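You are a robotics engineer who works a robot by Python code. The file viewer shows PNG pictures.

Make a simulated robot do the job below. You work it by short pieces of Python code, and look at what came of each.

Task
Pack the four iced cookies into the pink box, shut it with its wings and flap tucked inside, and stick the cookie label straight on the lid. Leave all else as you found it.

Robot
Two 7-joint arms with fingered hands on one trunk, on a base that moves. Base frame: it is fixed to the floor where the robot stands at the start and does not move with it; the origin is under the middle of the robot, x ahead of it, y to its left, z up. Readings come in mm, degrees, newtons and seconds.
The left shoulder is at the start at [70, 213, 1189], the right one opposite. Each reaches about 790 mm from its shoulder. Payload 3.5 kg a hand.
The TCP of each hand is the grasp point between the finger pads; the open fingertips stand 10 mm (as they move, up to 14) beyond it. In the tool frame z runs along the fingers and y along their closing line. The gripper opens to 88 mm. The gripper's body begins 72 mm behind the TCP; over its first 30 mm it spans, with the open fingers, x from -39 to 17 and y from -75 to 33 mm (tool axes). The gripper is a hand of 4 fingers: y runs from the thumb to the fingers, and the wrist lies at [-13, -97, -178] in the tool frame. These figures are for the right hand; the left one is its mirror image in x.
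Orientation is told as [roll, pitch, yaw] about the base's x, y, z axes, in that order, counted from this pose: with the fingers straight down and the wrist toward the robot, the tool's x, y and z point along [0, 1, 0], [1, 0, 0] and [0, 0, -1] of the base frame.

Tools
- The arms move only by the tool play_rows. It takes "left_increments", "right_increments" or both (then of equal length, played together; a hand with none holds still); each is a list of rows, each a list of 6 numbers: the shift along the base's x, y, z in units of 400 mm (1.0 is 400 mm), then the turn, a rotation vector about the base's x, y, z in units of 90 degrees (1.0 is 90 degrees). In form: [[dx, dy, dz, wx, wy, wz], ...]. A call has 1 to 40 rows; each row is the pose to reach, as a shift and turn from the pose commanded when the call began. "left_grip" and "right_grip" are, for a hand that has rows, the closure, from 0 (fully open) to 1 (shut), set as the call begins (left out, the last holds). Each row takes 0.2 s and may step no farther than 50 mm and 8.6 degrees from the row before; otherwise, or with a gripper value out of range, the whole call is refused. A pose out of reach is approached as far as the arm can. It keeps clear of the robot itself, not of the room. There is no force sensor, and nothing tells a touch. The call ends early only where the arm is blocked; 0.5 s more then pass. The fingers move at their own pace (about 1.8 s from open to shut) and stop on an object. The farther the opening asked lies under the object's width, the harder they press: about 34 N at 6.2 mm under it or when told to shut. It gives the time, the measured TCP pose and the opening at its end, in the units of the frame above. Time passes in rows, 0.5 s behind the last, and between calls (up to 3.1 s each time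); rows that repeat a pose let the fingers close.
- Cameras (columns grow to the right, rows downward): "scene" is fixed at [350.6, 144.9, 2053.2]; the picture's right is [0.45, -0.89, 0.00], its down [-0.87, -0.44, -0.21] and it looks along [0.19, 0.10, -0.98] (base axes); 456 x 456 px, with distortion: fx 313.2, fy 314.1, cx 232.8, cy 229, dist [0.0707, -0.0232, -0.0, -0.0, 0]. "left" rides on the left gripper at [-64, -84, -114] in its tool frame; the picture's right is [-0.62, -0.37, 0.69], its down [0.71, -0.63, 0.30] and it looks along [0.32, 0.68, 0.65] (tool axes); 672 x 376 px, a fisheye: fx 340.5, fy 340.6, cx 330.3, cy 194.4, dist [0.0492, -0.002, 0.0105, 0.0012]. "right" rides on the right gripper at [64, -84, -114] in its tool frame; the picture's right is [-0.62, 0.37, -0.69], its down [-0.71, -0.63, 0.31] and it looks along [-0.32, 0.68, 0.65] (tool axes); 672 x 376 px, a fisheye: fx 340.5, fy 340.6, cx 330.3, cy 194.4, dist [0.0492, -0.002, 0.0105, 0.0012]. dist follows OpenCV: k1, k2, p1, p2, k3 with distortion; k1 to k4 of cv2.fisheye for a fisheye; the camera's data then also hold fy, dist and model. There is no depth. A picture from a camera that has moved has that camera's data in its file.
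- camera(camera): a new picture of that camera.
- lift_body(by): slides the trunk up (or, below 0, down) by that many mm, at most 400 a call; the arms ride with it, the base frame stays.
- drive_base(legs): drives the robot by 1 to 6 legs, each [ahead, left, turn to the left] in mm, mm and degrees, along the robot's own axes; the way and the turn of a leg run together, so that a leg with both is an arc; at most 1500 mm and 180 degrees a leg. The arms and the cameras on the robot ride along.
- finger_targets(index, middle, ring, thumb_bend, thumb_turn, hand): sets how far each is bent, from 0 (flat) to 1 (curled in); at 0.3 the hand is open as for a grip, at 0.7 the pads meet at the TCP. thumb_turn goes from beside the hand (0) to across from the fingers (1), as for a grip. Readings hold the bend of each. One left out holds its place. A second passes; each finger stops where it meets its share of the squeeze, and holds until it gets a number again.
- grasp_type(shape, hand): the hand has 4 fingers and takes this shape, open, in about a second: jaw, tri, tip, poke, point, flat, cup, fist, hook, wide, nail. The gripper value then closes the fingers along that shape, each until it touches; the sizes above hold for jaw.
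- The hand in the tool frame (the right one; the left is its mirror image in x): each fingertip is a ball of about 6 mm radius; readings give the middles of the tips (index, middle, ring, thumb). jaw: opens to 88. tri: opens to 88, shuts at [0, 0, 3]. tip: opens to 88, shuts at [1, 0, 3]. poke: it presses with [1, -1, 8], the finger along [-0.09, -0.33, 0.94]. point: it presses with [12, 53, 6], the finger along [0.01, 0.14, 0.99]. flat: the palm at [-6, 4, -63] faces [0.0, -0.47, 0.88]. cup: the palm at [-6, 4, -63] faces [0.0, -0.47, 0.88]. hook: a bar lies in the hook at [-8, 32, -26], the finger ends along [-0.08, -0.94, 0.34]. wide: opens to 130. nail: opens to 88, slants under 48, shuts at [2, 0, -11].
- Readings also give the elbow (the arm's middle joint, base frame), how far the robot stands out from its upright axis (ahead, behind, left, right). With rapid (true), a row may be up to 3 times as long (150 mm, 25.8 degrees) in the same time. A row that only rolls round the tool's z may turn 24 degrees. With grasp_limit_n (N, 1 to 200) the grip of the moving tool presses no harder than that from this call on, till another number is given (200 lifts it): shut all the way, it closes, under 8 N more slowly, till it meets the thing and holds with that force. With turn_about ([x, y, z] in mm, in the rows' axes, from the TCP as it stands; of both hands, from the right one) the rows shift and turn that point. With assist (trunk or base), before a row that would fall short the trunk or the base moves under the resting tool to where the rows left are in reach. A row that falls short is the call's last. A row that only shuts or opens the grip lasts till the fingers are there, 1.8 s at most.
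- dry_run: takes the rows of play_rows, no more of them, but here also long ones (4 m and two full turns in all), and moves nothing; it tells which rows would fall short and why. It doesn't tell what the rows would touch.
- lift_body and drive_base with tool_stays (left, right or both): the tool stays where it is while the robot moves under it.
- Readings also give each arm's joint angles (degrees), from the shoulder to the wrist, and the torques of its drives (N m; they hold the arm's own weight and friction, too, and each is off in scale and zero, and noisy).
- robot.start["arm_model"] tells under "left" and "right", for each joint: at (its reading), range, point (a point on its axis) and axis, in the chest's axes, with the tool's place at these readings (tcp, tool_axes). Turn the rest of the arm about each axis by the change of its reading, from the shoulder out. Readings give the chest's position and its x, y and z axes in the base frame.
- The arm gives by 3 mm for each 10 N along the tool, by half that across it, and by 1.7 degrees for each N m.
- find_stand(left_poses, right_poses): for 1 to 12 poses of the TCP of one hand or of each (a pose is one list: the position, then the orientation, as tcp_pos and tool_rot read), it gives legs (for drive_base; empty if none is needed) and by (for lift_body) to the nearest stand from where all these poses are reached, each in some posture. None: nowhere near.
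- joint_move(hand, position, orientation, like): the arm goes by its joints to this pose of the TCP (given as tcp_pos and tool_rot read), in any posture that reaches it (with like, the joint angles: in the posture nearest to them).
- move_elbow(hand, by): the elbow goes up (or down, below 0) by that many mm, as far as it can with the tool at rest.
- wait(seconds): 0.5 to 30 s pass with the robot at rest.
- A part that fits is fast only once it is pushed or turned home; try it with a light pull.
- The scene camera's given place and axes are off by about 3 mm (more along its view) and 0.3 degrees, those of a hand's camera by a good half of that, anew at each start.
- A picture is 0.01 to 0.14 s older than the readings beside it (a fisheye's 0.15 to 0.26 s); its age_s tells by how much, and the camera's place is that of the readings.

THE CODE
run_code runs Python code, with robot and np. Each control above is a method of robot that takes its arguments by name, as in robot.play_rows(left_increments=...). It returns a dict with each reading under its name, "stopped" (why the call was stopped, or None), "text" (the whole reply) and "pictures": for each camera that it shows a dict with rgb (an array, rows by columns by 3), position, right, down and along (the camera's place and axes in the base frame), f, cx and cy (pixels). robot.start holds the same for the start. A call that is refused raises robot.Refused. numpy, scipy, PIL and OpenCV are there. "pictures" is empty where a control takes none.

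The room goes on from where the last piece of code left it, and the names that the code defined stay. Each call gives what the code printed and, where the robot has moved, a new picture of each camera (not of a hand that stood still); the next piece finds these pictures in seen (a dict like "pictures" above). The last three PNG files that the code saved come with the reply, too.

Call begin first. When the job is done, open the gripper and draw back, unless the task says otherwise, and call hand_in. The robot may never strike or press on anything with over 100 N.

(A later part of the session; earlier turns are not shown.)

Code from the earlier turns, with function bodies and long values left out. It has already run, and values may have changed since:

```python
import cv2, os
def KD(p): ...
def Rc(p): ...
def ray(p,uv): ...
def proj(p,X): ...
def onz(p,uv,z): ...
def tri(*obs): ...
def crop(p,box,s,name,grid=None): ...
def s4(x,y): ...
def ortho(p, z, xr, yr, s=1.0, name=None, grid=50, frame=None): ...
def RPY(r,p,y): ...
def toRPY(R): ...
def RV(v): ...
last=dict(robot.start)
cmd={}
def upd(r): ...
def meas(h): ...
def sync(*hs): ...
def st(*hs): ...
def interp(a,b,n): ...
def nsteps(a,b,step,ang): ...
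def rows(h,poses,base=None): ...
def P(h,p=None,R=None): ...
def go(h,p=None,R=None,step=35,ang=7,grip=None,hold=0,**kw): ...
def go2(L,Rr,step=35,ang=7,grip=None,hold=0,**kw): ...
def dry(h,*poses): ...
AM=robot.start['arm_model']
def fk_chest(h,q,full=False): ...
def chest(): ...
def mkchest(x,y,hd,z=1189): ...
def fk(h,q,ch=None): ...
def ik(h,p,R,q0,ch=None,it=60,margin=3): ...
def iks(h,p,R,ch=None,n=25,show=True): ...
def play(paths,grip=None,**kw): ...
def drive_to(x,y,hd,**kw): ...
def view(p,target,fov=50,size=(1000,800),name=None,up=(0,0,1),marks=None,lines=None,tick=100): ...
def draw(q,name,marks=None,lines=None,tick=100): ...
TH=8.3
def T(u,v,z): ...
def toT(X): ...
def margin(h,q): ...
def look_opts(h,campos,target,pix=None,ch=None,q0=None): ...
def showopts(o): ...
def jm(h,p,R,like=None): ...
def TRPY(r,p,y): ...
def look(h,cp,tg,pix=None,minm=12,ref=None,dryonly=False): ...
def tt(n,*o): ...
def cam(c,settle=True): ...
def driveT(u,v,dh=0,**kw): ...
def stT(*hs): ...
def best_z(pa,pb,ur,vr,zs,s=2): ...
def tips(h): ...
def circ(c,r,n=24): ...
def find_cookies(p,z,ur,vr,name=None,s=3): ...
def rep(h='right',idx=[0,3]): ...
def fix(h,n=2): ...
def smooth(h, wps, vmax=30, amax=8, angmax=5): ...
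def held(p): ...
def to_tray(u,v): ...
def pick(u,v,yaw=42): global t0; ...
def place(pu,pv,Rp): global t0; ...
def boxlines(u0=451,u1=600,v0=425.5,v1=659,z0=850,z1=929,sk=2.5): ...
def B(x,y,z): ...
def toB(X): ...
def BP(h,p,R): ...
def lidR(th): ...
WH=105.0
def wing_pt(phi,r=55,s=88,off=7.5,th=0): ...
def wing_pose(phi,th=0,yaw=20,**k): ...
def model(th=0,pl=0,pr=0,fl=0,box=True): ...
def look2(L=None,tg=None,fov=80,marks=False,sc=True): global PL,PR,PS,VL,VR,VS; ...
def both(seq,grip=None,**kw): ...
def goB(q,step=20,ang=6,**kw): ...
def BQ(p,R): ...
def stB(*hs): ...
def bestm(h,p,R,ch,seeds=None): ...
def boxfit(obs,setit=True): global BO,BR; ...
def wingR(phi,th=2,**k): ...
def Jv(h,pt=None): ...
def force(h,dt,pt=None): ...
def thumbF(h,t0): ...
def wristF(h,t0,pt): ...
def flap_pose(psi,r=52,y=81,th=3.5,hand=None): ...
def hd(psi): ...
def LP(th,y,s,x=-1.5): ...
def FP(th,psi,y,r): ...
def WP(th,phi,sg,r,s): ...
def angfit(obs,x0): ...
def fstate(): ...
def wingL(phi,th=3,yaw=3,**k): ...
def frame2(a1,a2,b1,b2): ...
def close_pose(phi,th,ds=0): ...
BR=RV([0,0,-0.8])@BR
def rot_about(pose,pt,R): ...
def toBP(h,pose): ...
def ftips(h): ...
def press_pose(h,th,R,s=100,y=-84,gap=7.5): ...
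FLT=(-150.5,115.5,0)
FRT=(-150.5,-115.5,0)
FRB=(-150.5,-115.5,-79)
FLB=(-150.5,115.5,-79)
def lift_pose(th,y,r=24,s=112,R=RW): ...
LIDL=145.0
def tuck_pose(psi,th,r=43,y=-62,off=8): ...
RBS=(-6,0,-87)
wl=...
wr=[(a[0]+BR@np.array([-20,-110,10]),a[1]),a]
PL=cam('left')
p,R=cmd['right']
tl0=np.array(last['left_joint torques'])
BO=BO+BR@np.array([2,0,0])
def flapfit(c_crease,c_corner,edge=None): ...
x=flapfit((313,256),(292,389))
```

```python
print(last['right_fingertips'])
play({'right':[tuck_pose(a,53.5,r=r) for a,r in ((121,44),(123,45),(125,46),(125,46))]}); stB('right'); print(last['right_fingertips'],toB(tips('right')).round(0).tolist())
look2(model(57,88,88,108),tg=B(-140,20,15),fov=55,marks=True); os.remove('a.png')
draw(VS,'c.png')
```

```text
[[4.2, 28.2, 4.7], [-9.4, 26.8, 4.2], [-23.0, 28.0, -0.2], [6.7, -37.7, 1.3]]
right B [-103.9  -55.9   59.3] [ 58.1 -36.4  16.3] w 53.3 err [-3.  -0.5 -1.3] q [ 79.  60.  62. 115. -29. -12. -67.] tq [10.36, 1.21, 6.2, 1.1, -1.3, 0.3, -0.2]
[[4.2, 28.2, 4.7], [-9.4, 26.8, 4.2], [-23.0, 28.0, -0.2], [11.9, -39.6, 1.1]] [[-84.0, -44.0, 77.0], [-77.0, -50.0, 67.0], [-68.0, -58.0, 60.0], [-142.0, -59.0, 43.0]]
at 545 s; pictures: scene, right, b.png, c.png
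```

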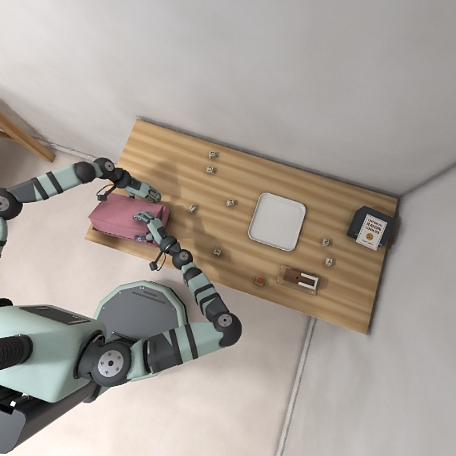

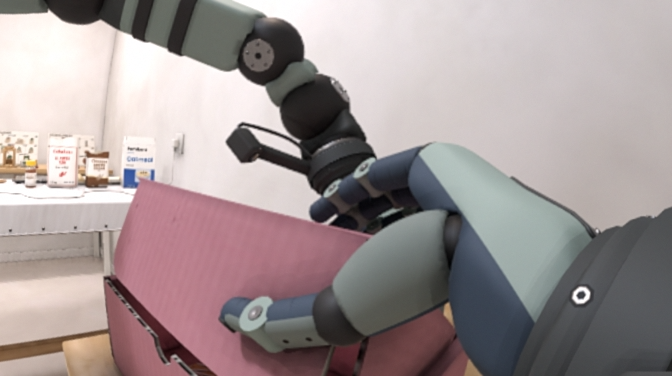

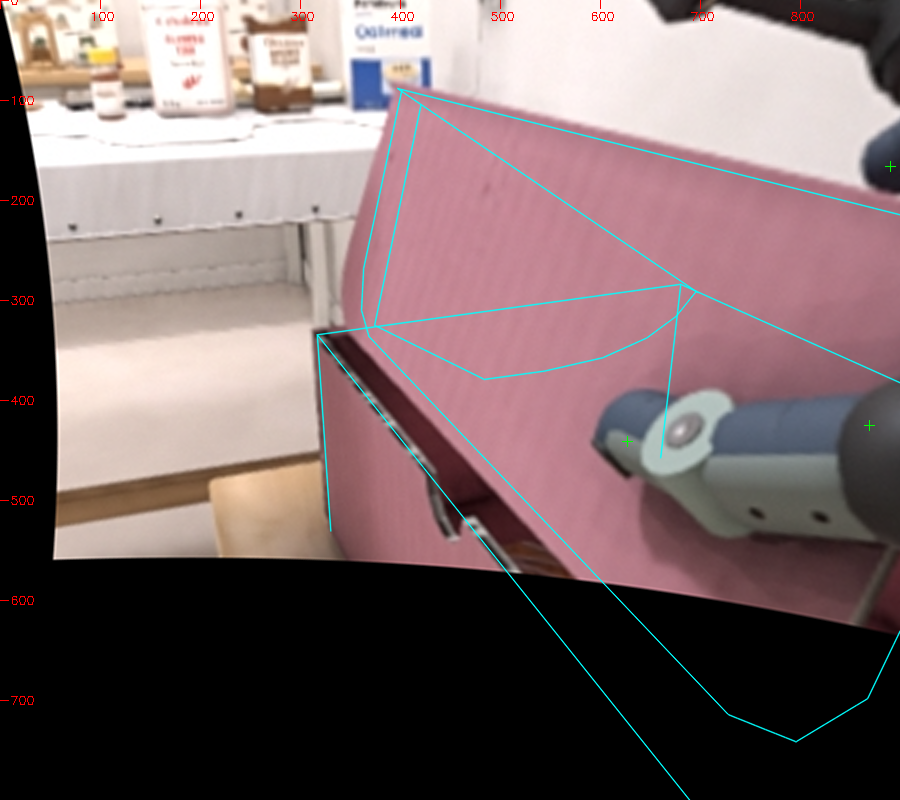

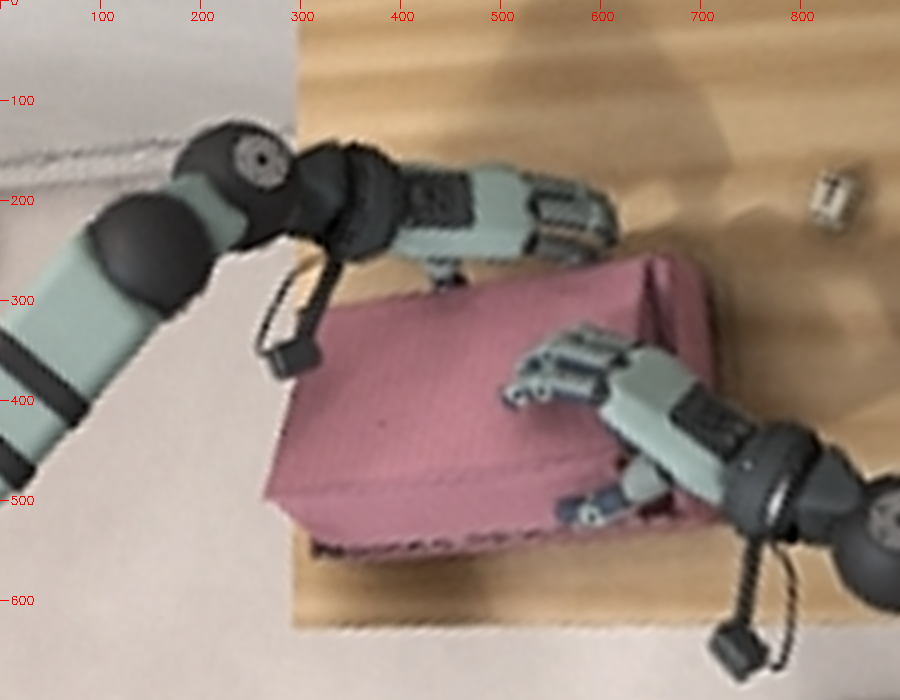

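```python
import inspect
stB()
```

```text
left B [  8.8 -24.8 -19.2] [ -6.1   0.  -87. ] w 75.6 err [ 1.3  0.2 -1.2] q [100.   8.  56.  60.  26. -42. -95.] tq [11.13, -1.13, 4.18, -1.1, -0.71, -0.83, 0.09]
right B [-103.7  -56.2   59.2] [ 58.  -36.4  16.4] w 55.0 err [-2.7 -0.8 -1.4] q [ 79.  60.  62. 115. -29. -12. -68.] tq [11.28, 1.87, 6.5, 1.52, -1.21, 0.01, -0.09]
at 545 s; pictures: none, as the robot has not moved
```

```python
look2(model(57,88,88,104),tg=B(-130,-20,30),fov=90,marks=True)
print([toB(t).round(1) for t in tips('right')])
print(last['right_fingertips'], {k:last[k] for k in last if 'right' in k and 'bend' in k})
print(last['text'])
```

```text
[array([-84. , -44.1,  76.9]), array([-76.6, -49.8,  67. ]), array([-67.3, -58.5,  60.3]), array([-147.3,  -58.5,   45.1])]
[[4.2, 28.2, 4.7], [-9.4, 26.8, 4.2], [-23.0, 28.0, -0.2], [17.1, -42.8, 1.2]] {'right_bend': [0.5, 0.51, 0.5, 0.4, 0.9]}
taken
at 549 s; pictures: scene, a.png, b.png, c.png
```

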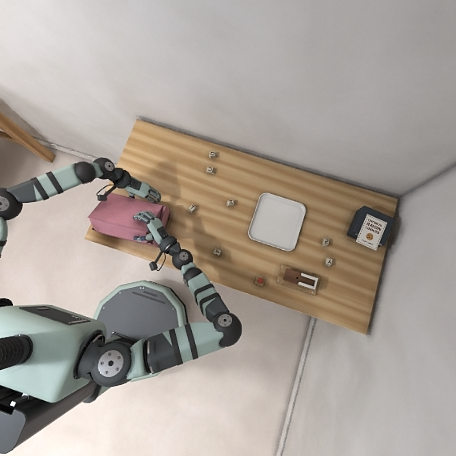

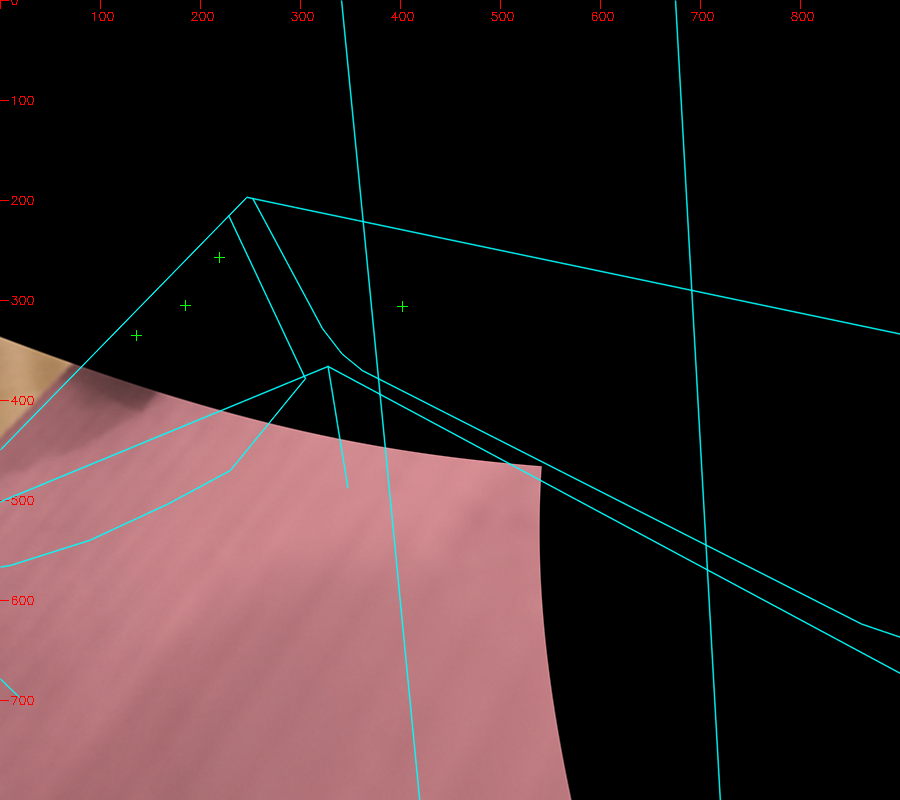

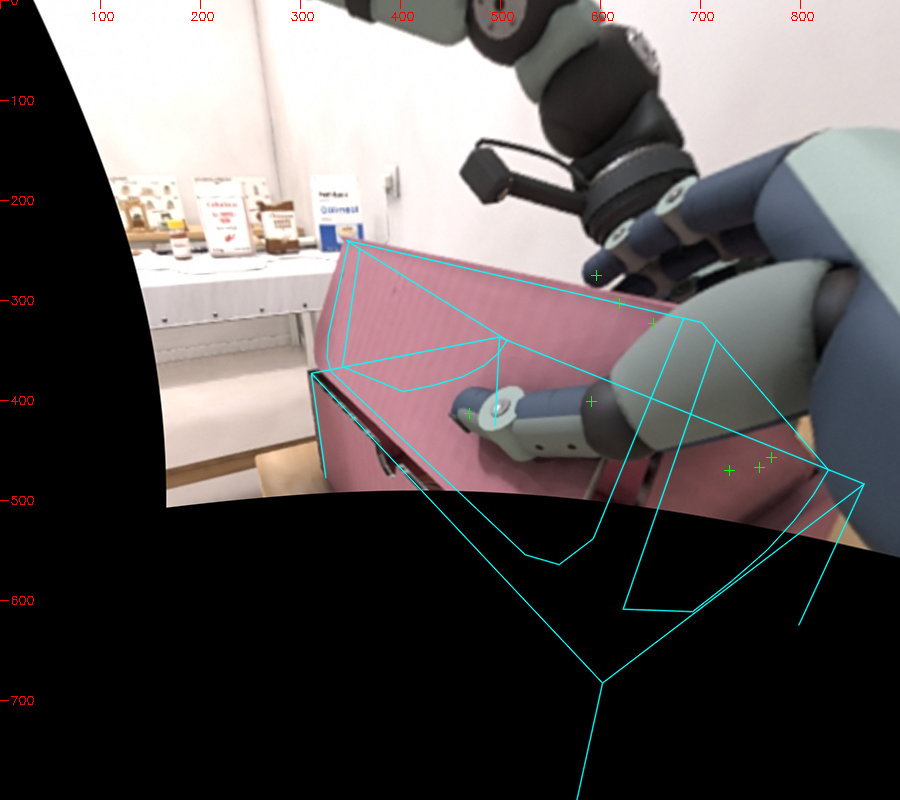

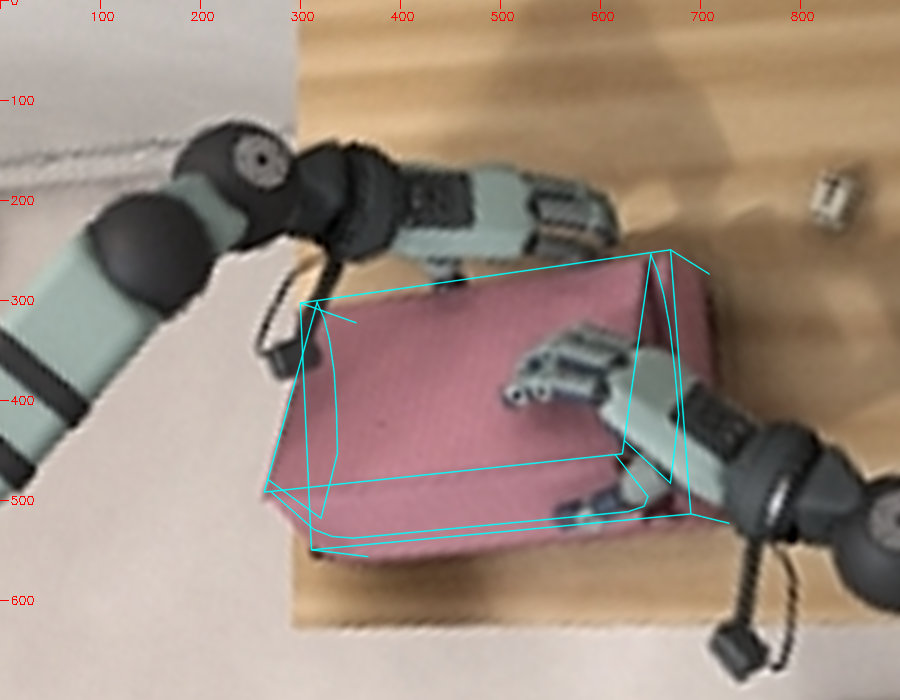

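```python
def psi_est(th,h='right',rad=7.5):
    t=toB(tips(h)[3]); l=lidR(th).T@t; d=np.array([-1.5-l[0],l[2]-LIDL]); r=np.linalg.norm(d)
    ps=np.degrees(np.arctan2(d[0],d[1])+np.arcsin(rad/r)); return t.round(1),round(ps,1),round(r,1),FP(th,ps,0,72).round(1)
print(psi_est(57))
f=np.array([.946,0,-.326]); print('f tool',(BR@f)@meas('right')[1])
r=upd(robot.finger_targets(hand='right',thumb_bend=0.44,thumb_turn=1.0))
print(r['text'][:200]); print(last['right_fingertips'],last['right_bend'],psi_est(57))
r=upd(robot.wait(seconds=0.5)); print(last['right_fingertips'],last['right_bend'],psi_est(57))
look2(model(57,88,88,110),tg=B(-130,-20,30),fov=90,marks=True,sc=False)
print(last['right_fingertips'],last['right_bend'],psi_est(57)); stB()
```

```text
(array([-147.3,  -58.5,   45.1]), np.float64(96.3), np.float64(41.0), array([-154.8,    0. ,   13.4]))
f tool [-0.8  0.5  0.2]
clock: 552.4
left_tcp_pos: [525.2, 606.3, 909.7]
left_tool_rot: [-6.1, 0.0, -75.2]
left_gripper_width: 75.2
left_shape: jaw
left_bend: [0.38, 0.3, 0.3, 0.38, 0.97]
left_fingertips: [[-5.3, 41.1, 4.2],
[[4.2, 28.2, 4.7], [-9.4, 26.8, 4.2], [-23.0, 28.0, -0.2], [20.8, -43.7, 2.1]] [0.5, 0.51, 0.5, 0.39, 0.85] (array([-150.3,  -56.4,   46.6]), np.float64(91.5), np.float64(41.8), array([-160.1,    0. ,   16.3]))
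[[4.2, 28.2, 4.7], [-9.4, 26.8, 4.2], [-23.0, 28.0, -0.2], [20.6, -43.1, 0.0]] [0.5, 0.51, 0.5, 0.4, 0.86] (array([-149.8,  -58.1,   47.9]), np.float64(91.1), np.float64(40.5), array([-160.5,    0. ,   16.6]))
[[4.2, 28.2, 4.7], [-9.4, 26.8, 4.2], [-23.0, 28.0, -0.2], [22.5, -43.9, -0.2]] [0.5, 0.51, 0.5, 0.4, 0.86] (array([-151.6,  -58. ,   48.8]), np.float64(88.2), np.float64(41.1), array([-163.5,    0. ,   18.6]))
left B [  8.7 -25.  -19.3] [ -6.1   0.  -87.1] w 74.6 err [ 1.2  0.  -1.3] q [100.   8.  56.  60.  26. -42. -95.] tq [11.35, 0.0, 4.48, -0.57, -0.67, -0.62, 0.14]
right B [-103.5  -56.2   59.4] [ 58.  -36.4  16.3] w 58.2 err [-2.5 -0.8 -1.2] q [ 79.  60.  62. 115. -29. -12. -68.] tq [10.82, 1.04, 6.38, 1.92, -1.1, 0.13, -0.09]
at 557 s; pictures: scene, a.png, b.png
```

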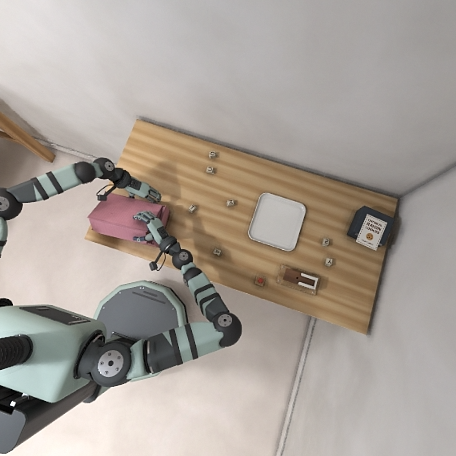

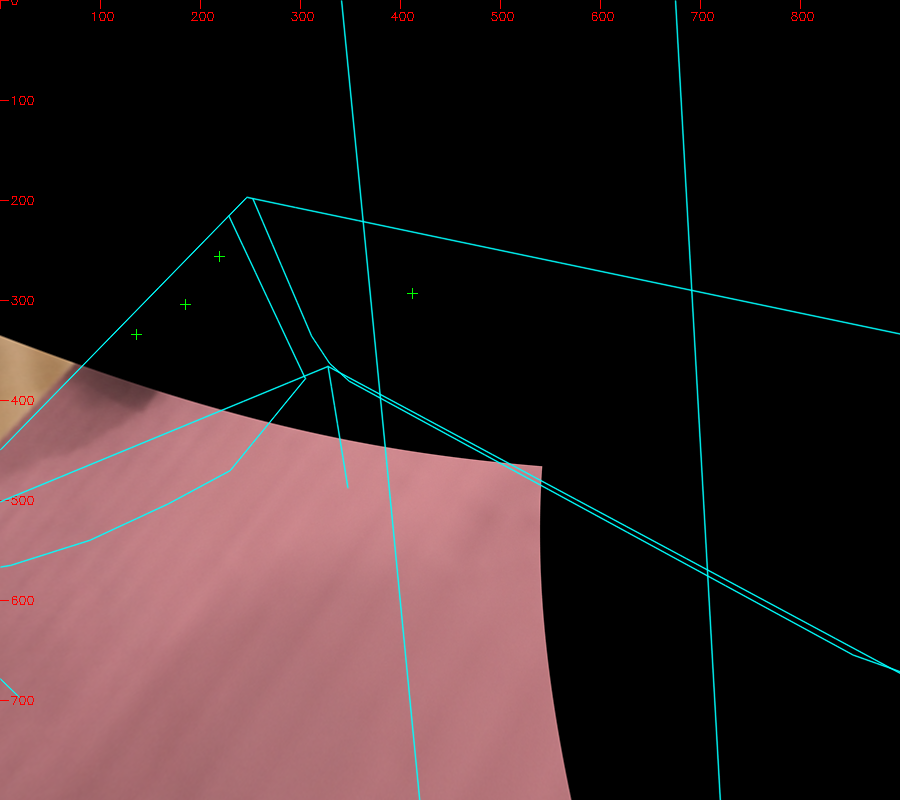

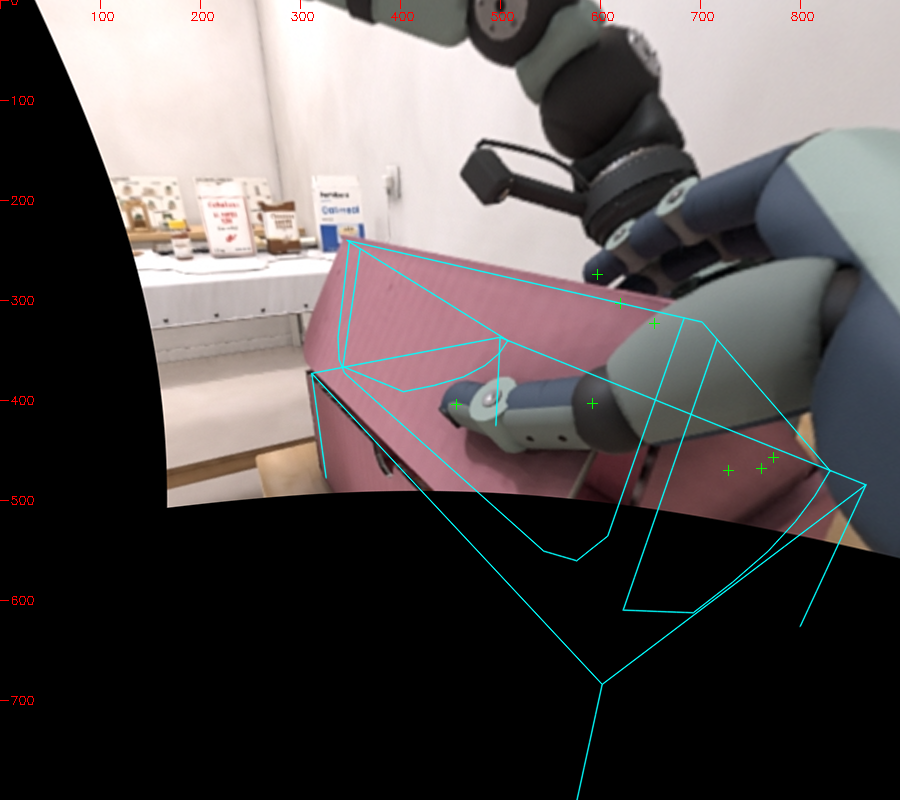

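```python
p,R=cmd['right']
go('right',p+BR@np.array([-22,-5,16]),step=10)
stB()
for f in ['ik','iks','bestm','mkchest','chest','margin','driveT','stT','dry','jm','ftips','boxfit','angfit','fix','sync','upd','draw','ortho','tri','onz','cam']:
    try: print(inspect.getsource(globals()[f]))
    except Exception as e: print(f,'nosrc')
print([toB(t).round(1) for t in tips('left')])
print(last['text'])
```

```text
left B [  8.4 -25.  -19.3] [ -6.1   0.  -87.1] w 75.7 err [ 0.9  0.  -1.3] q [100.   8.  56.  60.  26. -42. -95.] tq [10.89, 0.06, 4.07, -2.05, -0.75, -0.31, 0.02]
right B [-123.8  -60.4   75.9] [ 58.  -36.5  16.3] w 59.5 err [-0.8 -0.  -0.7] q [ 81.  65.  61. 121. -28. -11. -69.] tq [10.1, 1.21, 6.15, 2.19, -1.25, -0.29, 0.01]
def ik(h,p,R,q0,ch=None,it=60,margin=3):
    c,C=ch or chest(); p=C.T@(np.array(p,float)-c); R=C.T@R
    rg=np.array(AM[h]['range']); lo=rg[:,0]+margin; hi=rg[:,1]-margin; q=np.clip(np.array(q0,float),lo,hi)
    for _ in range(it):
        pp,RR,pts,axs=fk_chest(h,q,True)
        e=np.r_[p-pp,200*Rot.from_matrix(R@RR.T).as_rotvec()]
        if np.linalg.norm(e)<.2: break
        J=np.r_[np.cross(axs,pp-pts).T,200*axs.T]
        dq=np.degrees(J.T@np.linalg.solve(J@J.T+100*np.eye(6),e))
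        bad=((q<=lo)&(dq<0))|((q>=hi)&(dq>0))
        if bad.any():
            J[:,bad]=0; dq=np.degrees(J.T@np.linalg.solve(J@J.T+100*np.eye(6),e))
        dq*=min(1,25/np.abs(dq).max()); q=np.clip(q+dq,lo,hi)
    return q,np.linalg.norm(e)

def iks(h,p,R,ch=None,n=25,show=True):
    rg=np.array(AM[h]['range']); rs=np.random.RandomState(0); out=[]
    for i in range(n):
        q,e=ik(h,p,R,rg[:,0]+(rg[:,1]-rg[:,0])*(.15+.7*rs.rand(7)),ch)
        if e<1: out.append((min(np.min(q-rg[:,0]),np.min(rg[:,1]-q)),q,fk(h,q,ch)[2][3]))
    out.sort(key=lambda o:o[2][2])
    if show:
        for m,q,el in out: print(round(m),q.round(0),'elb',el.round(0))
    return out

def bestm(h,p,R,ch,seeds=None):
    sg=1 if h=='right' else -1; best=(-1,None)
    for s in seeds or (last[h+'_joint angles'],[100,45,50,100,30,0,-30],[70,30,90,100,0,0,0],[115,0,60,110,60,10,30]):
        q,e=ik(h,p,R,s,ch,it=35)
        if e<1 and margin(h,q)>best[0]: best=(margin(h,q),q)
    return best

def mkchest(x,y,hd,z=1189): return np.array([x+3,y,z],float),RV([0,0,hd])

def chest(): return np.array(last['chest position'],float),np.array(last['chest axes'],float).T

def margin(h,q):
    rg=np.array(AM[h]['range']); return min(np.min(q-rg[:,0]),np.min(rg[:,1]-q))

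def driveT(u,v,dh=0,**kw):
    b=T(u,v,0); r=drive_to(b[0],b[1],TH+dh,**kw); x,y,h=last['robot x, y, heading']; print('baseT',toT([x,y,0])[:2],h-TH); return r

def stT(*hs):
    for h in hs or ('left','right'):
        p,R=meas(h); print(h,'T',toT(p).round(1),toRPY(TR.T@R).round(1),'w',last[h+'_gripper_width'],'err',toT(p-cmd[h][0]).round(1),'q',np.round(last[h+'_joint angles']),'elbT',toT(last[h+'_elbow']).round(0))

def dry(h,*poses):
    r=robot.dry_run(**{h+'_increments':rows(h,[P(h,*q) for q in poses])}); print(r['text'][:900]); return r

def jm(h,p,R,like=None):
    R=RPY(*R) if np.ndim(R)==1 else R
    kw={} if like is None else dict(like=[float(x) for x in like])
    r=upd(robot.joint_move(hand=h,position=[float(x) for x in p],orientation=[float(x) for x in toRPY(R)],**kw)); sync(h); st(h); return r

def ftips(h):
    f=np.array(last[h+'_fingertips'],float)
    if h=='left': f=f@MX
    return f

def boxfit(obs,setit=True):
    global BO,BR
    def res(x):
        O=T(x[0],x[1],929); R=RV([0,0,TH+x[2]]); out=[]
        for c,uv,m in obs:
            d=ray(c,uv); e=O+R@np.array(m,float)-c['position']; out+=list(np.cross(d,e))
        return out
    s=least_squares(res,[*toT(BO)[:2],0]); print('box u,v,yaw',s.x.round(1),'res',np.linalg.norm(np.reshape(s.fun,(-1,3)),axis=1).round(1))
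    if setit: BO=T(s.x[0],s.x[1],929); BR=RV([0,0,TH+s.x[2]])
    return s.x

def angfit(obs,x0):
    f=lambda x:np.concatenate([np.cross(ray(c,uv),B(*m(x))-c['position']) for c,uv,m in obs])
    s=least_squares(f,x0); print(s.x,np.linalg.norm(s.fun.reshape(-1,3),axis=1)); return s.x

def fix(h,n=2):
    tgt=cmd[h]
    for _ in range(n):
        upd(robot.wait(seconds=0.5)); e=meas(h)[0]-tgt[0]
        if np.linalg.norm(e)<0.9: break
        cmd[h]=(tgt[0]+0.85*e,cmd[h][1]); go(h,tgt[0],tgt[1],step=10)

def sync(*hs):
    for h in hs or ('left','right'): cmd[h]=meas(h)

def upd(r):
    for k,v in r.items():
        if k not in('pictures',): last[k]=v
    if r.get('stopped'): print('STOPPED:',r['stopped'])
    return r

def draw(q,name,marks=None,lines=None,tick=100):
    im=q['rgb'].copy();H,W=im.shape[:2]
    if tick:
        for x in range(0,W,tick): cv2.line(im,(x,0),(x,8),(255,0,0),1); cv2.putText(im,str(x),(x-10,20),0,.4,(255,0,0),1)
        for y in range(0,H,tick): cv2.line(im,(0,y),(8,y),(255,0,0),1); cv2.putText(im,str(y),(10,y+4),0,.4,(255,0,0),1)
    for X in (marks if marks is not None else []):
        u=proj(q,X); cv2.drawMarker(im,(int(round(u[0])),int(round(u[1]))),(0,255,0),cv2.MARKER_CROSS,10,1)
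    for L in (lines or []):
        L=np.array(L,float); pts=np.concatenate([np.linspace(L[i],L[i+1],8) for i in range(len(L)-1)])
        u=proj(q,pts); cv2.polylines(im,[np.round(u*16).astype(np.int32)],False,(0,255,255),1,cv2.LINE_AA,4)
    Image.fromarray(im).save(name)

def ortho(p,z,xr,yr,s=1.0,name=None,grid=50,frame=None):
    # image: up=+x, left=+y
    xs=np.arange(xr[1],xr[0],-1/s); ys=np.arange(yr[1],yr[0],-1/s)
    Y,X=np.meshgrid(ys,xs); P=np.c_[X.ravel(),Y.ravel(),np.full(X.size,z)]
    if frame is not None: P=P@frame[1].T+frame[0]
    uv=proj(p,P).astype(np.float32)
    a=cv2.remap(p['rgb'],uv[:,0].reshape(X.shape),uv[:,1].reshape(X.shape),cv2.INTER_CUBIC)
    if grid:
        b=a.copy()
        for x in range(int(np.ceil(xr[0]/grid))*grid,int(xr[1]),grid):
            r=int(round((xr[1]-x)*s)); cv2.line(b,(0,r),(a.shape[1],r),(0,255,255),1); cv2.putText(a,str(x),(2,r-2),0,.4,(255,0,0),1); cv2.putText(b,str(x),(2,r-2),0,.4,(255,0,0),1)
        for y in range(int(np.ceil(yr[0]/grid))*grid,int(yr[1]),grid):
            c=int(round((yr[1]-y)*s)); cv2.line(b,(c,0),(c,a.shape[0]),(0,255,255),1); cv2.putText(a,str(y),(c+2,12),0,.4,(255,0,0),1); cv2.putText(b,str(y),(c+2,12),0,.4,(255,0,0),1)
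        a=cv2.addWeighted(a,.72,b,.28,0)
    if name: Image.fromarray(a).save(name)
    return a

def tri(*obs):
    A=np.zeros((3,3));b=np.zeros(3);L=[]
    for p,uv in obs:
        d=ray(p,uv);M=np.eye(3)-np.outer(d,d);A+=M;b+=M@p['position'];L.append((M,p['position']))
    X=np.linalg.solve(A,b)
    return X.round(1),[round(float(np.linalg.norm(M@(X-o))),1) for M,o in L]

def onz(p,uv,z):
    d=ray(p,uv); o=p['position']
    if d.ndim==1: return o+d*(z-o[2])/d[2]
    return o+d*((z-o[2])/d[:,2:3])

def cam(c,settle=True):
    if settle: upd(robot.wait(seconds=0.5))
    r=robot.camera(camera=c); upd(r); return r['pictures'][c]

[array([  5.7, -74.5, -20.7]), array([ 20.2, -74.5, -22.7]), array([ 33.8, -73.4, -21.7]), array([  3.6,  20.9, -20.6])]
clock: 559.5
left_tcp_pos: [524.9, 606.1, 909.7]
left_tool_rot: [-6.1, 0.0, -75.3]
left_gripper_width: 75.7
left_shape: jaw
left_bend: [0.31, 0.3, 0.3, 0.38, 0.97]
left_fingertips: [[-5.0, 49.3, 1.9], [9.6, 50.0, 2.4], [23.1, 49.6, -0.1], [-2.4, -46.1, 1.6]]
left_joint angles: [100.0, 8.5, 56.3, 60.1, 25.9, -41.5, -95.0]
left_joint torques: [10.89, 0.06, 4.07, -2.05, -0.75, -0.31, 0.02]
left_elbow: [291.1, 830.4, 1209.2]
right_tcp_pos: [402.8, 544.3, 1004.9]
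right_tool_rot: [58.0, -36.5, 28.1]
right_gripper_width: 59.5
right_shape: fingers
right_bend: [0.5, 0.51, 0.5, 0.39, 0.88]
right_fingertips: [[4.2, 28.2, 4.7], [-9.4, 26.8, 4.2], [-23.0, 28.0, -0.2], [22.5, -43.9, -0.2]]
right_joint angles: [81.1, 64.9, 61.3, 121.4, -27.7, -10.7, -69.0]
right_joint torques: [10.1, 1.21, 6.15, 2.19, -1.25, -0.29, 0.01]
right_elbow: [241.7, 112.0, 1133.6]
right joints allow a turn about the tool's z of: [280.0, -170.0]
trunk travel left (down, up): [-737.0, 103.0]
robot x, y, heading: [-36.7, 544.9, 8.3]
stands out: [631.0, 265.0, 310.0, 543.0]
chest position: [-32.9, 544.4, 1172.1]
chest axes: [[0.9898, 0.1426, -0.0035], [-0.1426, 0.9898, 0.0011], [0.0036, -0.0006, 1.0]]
at 560 s; pictures: scene, right
```

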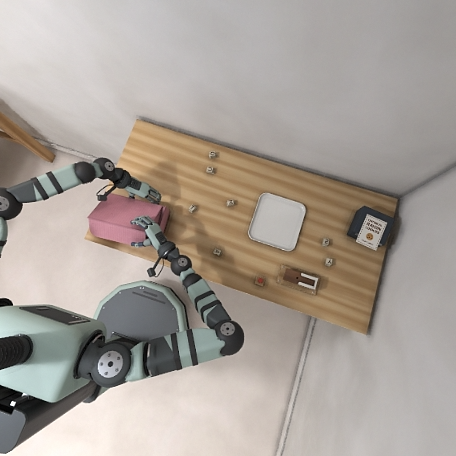

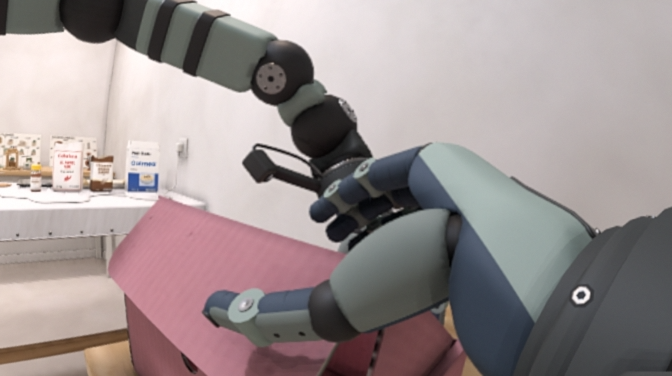

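```python
print(AM['right']['range'],AM['left']['range'])
def RJ(pitch,yaw,roll=0):
    # tool z pointing +x, pitched down; y up
    a=np.radians(pitch); z=np.array([np.cos(a),0,-np.sin(a)]); y=np.array([np.sin(a),0,np.cos(a)])
    return RV([0,0,yaw])@np.array([np.cross(y,z),y,z]).T@RV([0,0,roll])
f=np.array([.946,0,-.326])
Lp=cmd['left']
for (u,v,dh,z) in [(42,544,0,1172),(0,544,0,1172),(-20,544,0,1172),(0,500,0,1172),(0,544,-15,1172),(0,544,-15,1100),(-20,500,-15,1172),(20,600,-20,1172),(-40,560,-25,1150)]:
    b=T(u,v,0); ch=mkchest(b[0],b[1],TH+dh,z)
    ml,ql=bestm('left',*Lp,ch)
    out=[]
    for pitch,yaw in [(25,0),(40,0),(40,20),(40,35),(25,20)]:
        R=RJ(pitch,yaw); tp=np.array([-140,-30,38])-R@np.array([0,-34,1.4])
        m,q=bestm('right',*BQ(tp,R),ch); out.append(round(m))
    print((u,v,dh,z),'L',round(ml),None if ql is None else ql.round(),'R',out)
```

```text
[[-66.0, 170.0], [-23.0, 147.0], [-147.0, 147.0], [2.0, 144.0], [-84.0, 84.0], [-115.0, 115.0], [-172.0, 172.0]] [[-66.0, 170.0], [-23.0, 147.0], [-147.0, 147.0], [2.0, 144.0], [-84.0, 84.0], [-115.0, 115.0], [-172.0, 172.0]]
(42, 544, 0, 1172) L 30 [ 99.   7.  56.  58.  26. -42. -95.] R [-1, -1, 4, 6, -1]
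(0, 544, 0, 1172) L 21 [ 95.  -2.  42.  36.   8. -58. -82.] R [-1, 9, 12, 14, 8]
(-20, 544, 0, 1172) L -1 None R [-1, 13, 16, 18, 6]
(0, 500, 0, 1172) L 27 [ 97.   4.  45.  42.  14. -57. -91.] R [-1, 5, 11, 17, 4]
(0, 544, -15, 1172) L 51 [102.  28.  54.  65.  27. -40. -97.] R [5, 21, 24, 27, 17]
(0, 544, -15, 1100) L 51 [110.  28.  55.  67.  32. -44. -95.] R [9, 21, 18, 22, 20]
(-20, 500, -15, 1172) L 53 [ 102.   30.   51.   60.   27.  -46. -101.] R [9, 21, 32, 34, 18]
(20, 600, -20, 1172) L 55 [102.  32.  57.  74.  29. -31. -92.] R [5, 19, 21, 25, 23]
(-40, 560, -25, 1150) L 59 [108.  36.  42.  65.  20. -44. -91.] R [7, 24, 37, 40, 32]
at 560 s; pictures: none, as the robot has not moved
```

```python
p,R=cmd['right']
go('right',p+BR@np.array([-10,-50,70]),step=20)
upd(robot.grasp_type(shape='jaw',hand='right'))
LBS=cmd['left']
go('left',*BQ([19,-25,-16],(-6,0,-87)),step=6,grip=0)
stB()
driveT(-35,550,-25,tool_stays='left')
print(last['text'][:300])
stB(); print(last['chest position'])
```

```text
left B [ 19.5 -23.8 -17.4] [ -6.1   0.  -87.1] w 82.0 err [ 0.5  1.2 -1.4] q [ 99.   6.  55.  55.  25. -45. -95.] tq [11.4, -0.26, 3.55, -2.34, -0.74, -0.29, -0.06]
right B [-133.9 -112.   146.1] [ 58.  -36.5  16.3] w 81.5 err [-0.9 -1.7 -0.5] q [ 94.  79.  64. 127. -16. -17. -60.] tq [8.34, -0.13, 6.53, 1.92, -1.31, -0.06, -0.04]
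base [-110.7, 537.3, -16.8]
baseT [-32.  547.7] -25.1
clock: 568.5
left_tcp_pos: [535.2, 610.2, 911.1]
left_tool_rot: [-6.0, 0.1, -75.3]
left_gripper_width: 82.0
left_shape: jaw
left_bend: [0.3, 0.3, 0.3, 0.35, 0.97]
left_fingertips: [[-5.0, 49.3, 1.9], [9.6, 50.0, 2.4], [23.1, 49.6, -0.1], [0.6, -50.6, 1.5]]
left_joint angles: [105.0, 37.9, 45.4, 62.7
left B [ 19.3 -23.1 -17.9] [ -6.    0.1 -87.1] w 82.0 err [0. 0. 0.] q [105.  38.  45.  63.  22. -44. -96.] tq [10.68, -1.58, 3.82, -1.93, -0.66, -0.12, 0.07]
right B [-308.6 -263.9  145.9] [ 58.  -36.5  -8.5] w 81.5 err [0. 0. 0.] q [ 94.  79.  64. 127. -16. -17. -60.] tq [8.39, 0.03, 6.56, 1.95, -1.29, -0.11, -0.05]
[-109.7, 538.6, 1172.5]
at 569 s; pictures: scene, right, left
```

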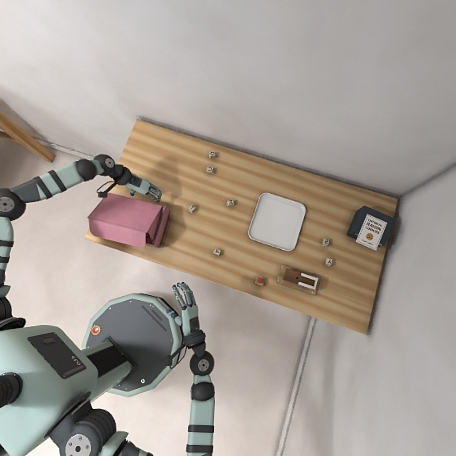

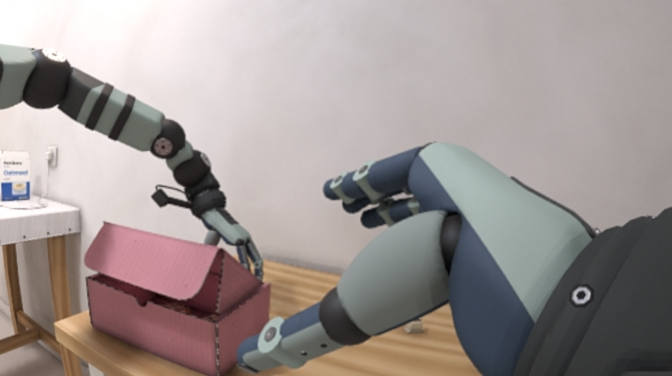

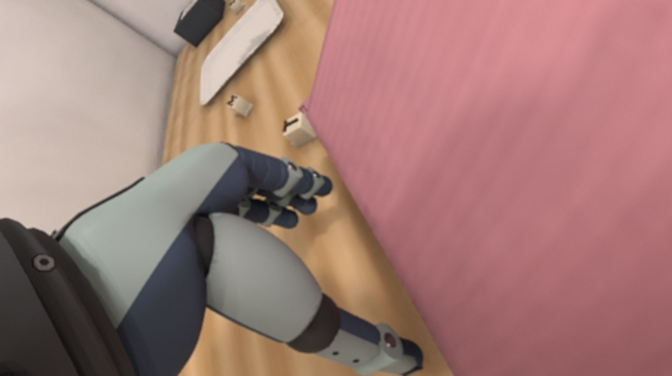

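```python
PR1=cam('right'); V1=view(PR1,B(-100,0,0),50,(1000,800),'a.png',lines=model(57,88,88,78))
RJ0=RJ(42,8)
tgt=BQ([-235,-45,115],RJ0)
dry('right',tgt)
go('right',*BQ([-270,-110,140],RJ(42,8)),step=30,ang=6)
go('right',*tgt,step=25,ang=6,grip=0.45,grasp_limit_n=7)
PR2=cam('right'); V2=view(PR2,B(-120,0,20),70,(1000,800),'b.png',lines=model(57,88,88,78))
stB(); print(last['right_fingertips'])
print(FLT,FRT,FLB,FRB)
```

```text
right hand would fall short: row 1 (row 1: joint 5, 7 at its end (1 is at the shoulder); short by 20.0 mm and 4.0 degrees; another posture of the arm reaches the last pose; with assist the robot looks for a place from which the rows are in reach)
right fingertips at the last pose, as now bent (base frame): [[320.0, 553.0, 1076.0], [327.0, 541.0, 1079.0], [331.0, 526.0, 1080.0], [259.0, 526.0, 1005.0]]
!! ['right hand out of reach, approached as far as the arm can: row 5 (row 5: joint 4 at its end (1 is at the shoulder); short by 9.0 mm and 3.0 degrees)']
Traceback (most recent call last):
  File "code96", line 5, in <module>
    go('right',*BQ([-270,-110,140],RJ(42,8)),step=30,ang=6)
    ~~^^^^^^^^^^^^^^^^^^^^^^^^^^^^^^^^^^^^^^^^^^^^^^^^^^^^^
  File "code4", line 43, in go
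    return play({h:path},None if grip is None else {h:grip},**kw)
  File "code5", line 50, in play
    print('!!',odd); sync(*paths.keys()); raise RuntimeError('move ended early')
                                          ^^^^^^^^^^^^^^^^^^^^^^^^^^^^^^^^^^^^^^
RuntimeError: move ended early
at 576 s; pictures: scene, right, a.png
```

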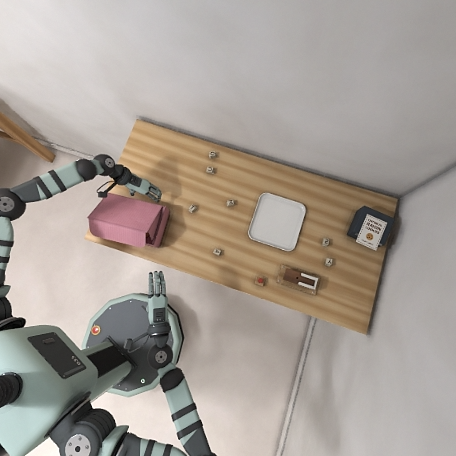

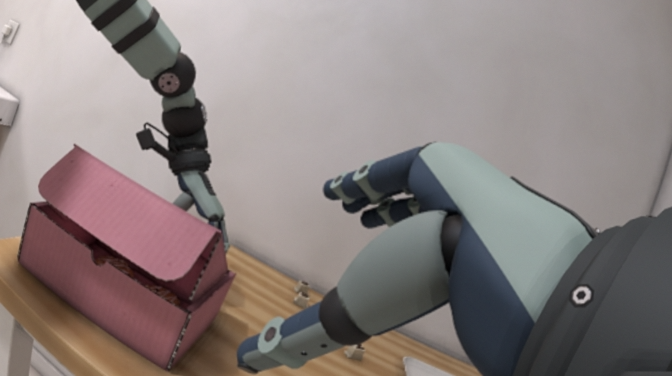

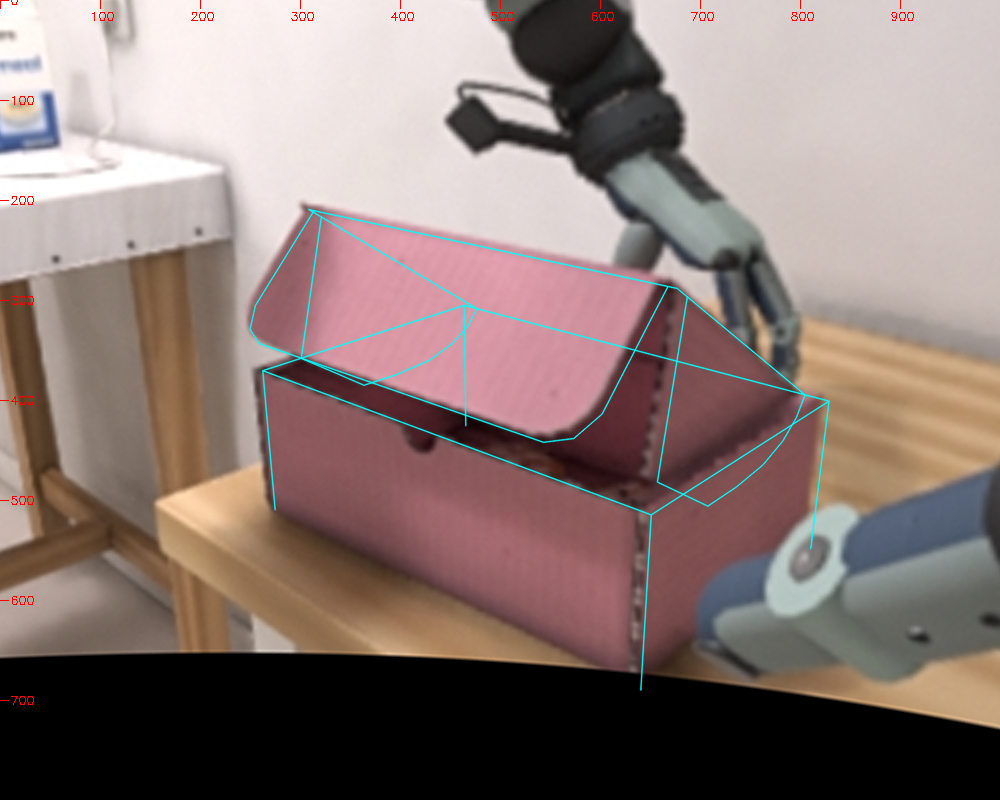

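```python
PR2=cam('right'); V2=view(PR2,B(-120,0,0),60,(1000,800),'b.png',lines=model(57,88,88,78))
draw(V1,'a.png'); draw(V2,'c.png')
stB(); print(FLT,FRT,FLB,FRB)
```

```text
left B [ 19.2 -22.2 -17.3] [ -6.    0.1 -87.1] w 82.0 err [-0.1  0.8  0.6] q [105.  38.  45.  63.  22. -44. -96.] tq [10.55, -1.65, 3.8, -2.05, -0.7, -0.21, 0.03]
right B [-288.6 -188.1  142.4] [ 31.  -43.6  -2.5] w 81.5 err [-0.1  0.   0. ] q [ 95.  68.  64. 144. -17.  24. -84.] tq [8.56, -0.11, 5.7, 1.95, -1.31, -0.18, -0.01]
(-150.5, 115.5, 0) (-150.5, -115.5, 0) (-150.5, 115.5, -79) (-150.5, -115.5, -79)
at 580 s; pictures: scene, b.png, a.png, c.png
```

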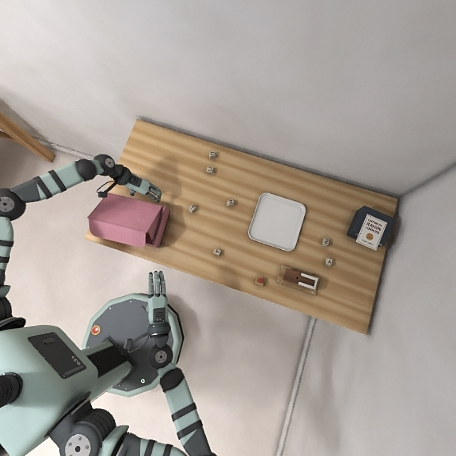

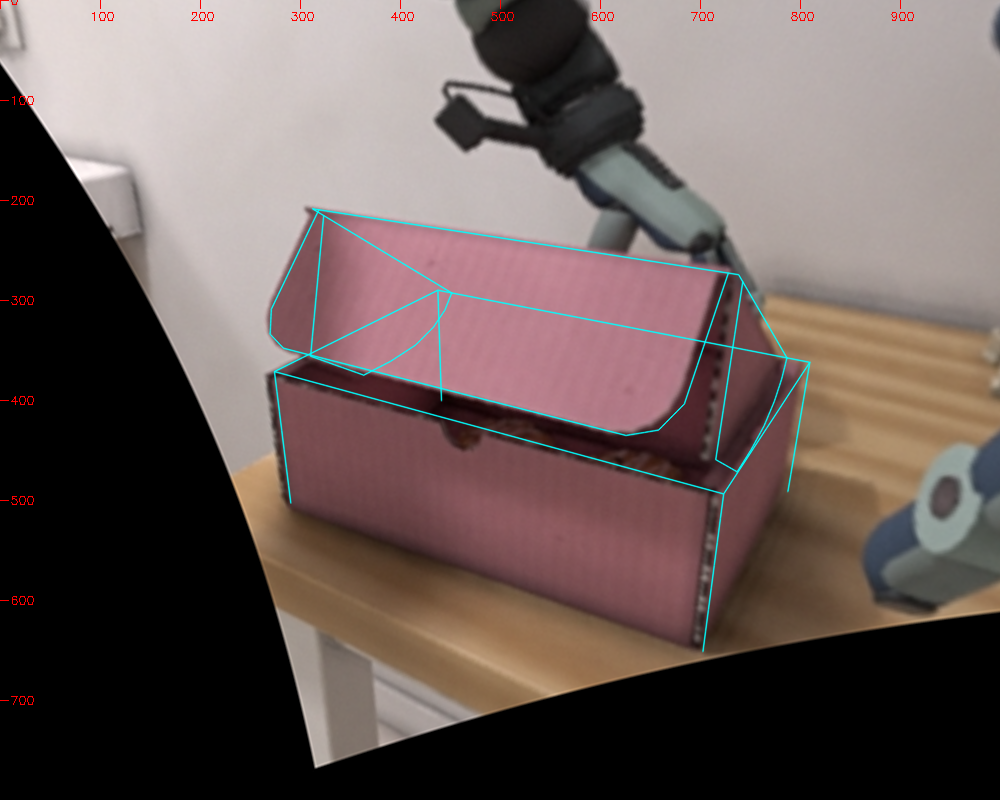

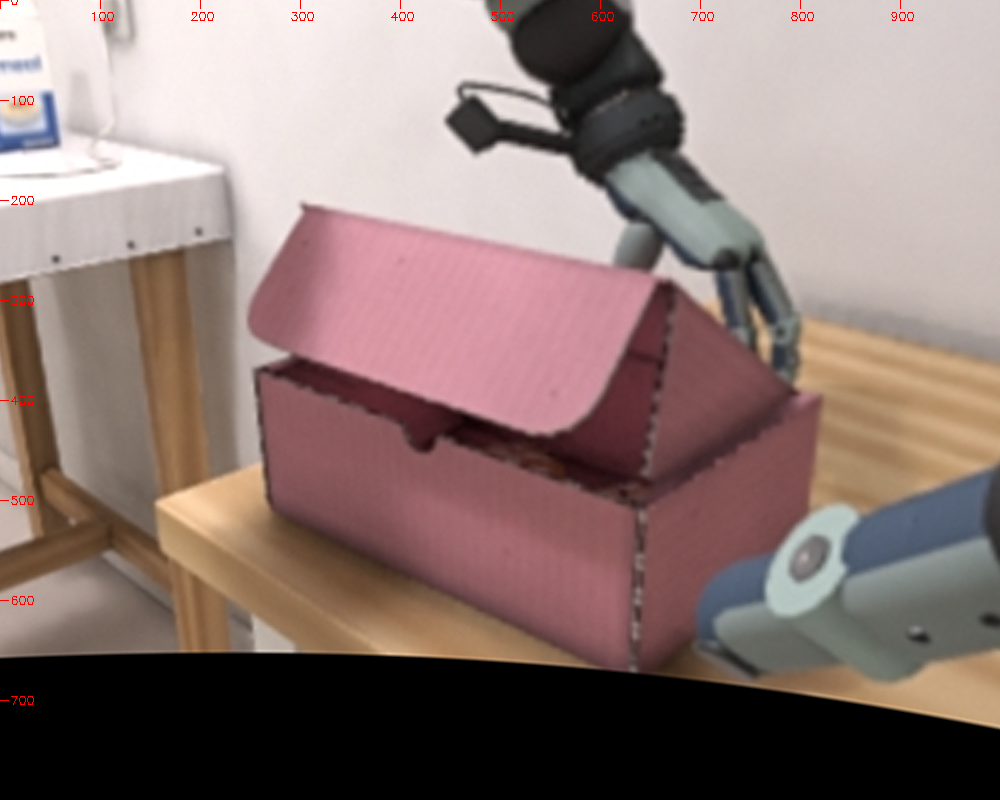

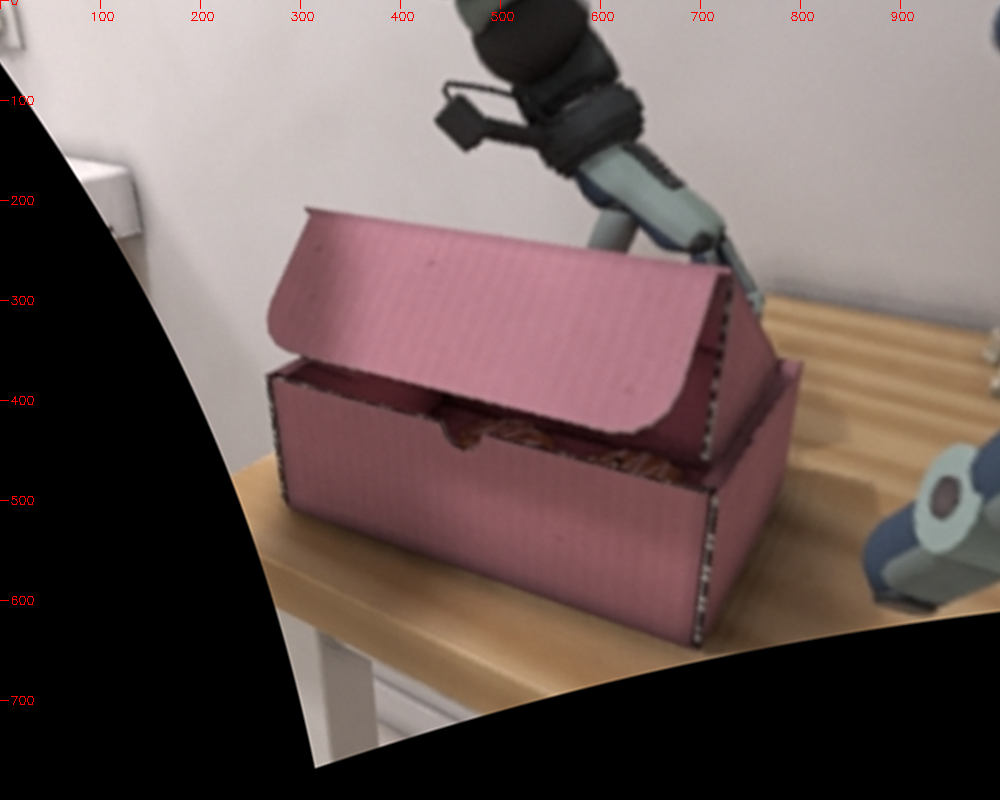

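```python
BRT=(1.5,-118,0)
boxfit([(V1,(257,372),FLT),(V1,(639,507),FRT),(V1,(268,510),FLB),(V1,(822,396),BRT),(V2,(270,376),FLT),(V2,(712,491),FRT),(V2,(286,506),FLB),(V2,(696,647),FRB),(V2,(803,361),BRT)])
angfit([(V1,(303,205),lambda x:LP(x[0],WH,LIDL,0)),(V1,(672,279),lambda x:LP(x[0],-WH,LIDL,0)),(V2,(305,208),lambda x:LP(x[0],WH,LIDL,0)),(V2,(731,268),lambda x:LP(x[0],-WH,LIDL,0)),
        (V1,(545,434),lambda x:FP(x[0],x[1],-84,72)),(V2,(630,432),lambda x:FP(x[0],x[1],-84,72))],[57,78])
go('right',*BQ([-215,-150,125],RJ(44,8)),step=25,ang=5,grip=0.45,grasp_limit_n=7)
go('right',*BQ([-185,-40,95],RJ(44,8)),step=20,ang=5)
PR3=cam('right'); V3=view(PR3,B(-120,0,20),80,(1000,800),'b.png',lines=model(56,88,88,78),marks=tips('right'))
stB(); print(last['right_fingertips'],last['right_bend'])
```

```text
box u,v,yaw [597.3 553.3   4.3] res [1.  1.9 0.3 1.4 2.3 0.7 1.4 1.  1.5]
[56.2 80.4] [0.6 0.9 2.2 0.8 2.1 2.7]
left B [ 19.  -26.7 -17.7] [ -6.    0.  -87.9] w 82.0 err [0.7 1.5 0.2] q [106.  38.  45.  63.  22. -44. -96.] tq [10.65, -1.58, 4.15, -2.19, -0.69, -0.2, -0.01]
right B [-183.5  -38.3   95. ] [  0.1 -46.1   7.9] w 48.6 err [1.5 1.7 0. ] q [  81.    9.   63.  123.  -64.   69. -139.] tq [12.05, -0.41, 6.38, 1.96, -0.68, -0.46, 0.0]
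[[5.0, 30.1, 4.1], [-9.1, 30.5, 3.4], [-22.9, 29.3, 1.3], [0.3, -31.1, 3.4]] [0.48, 0.48, 0.48, 0.48, 1.0]
at 586 s; pictures: scene, right, b.png
```

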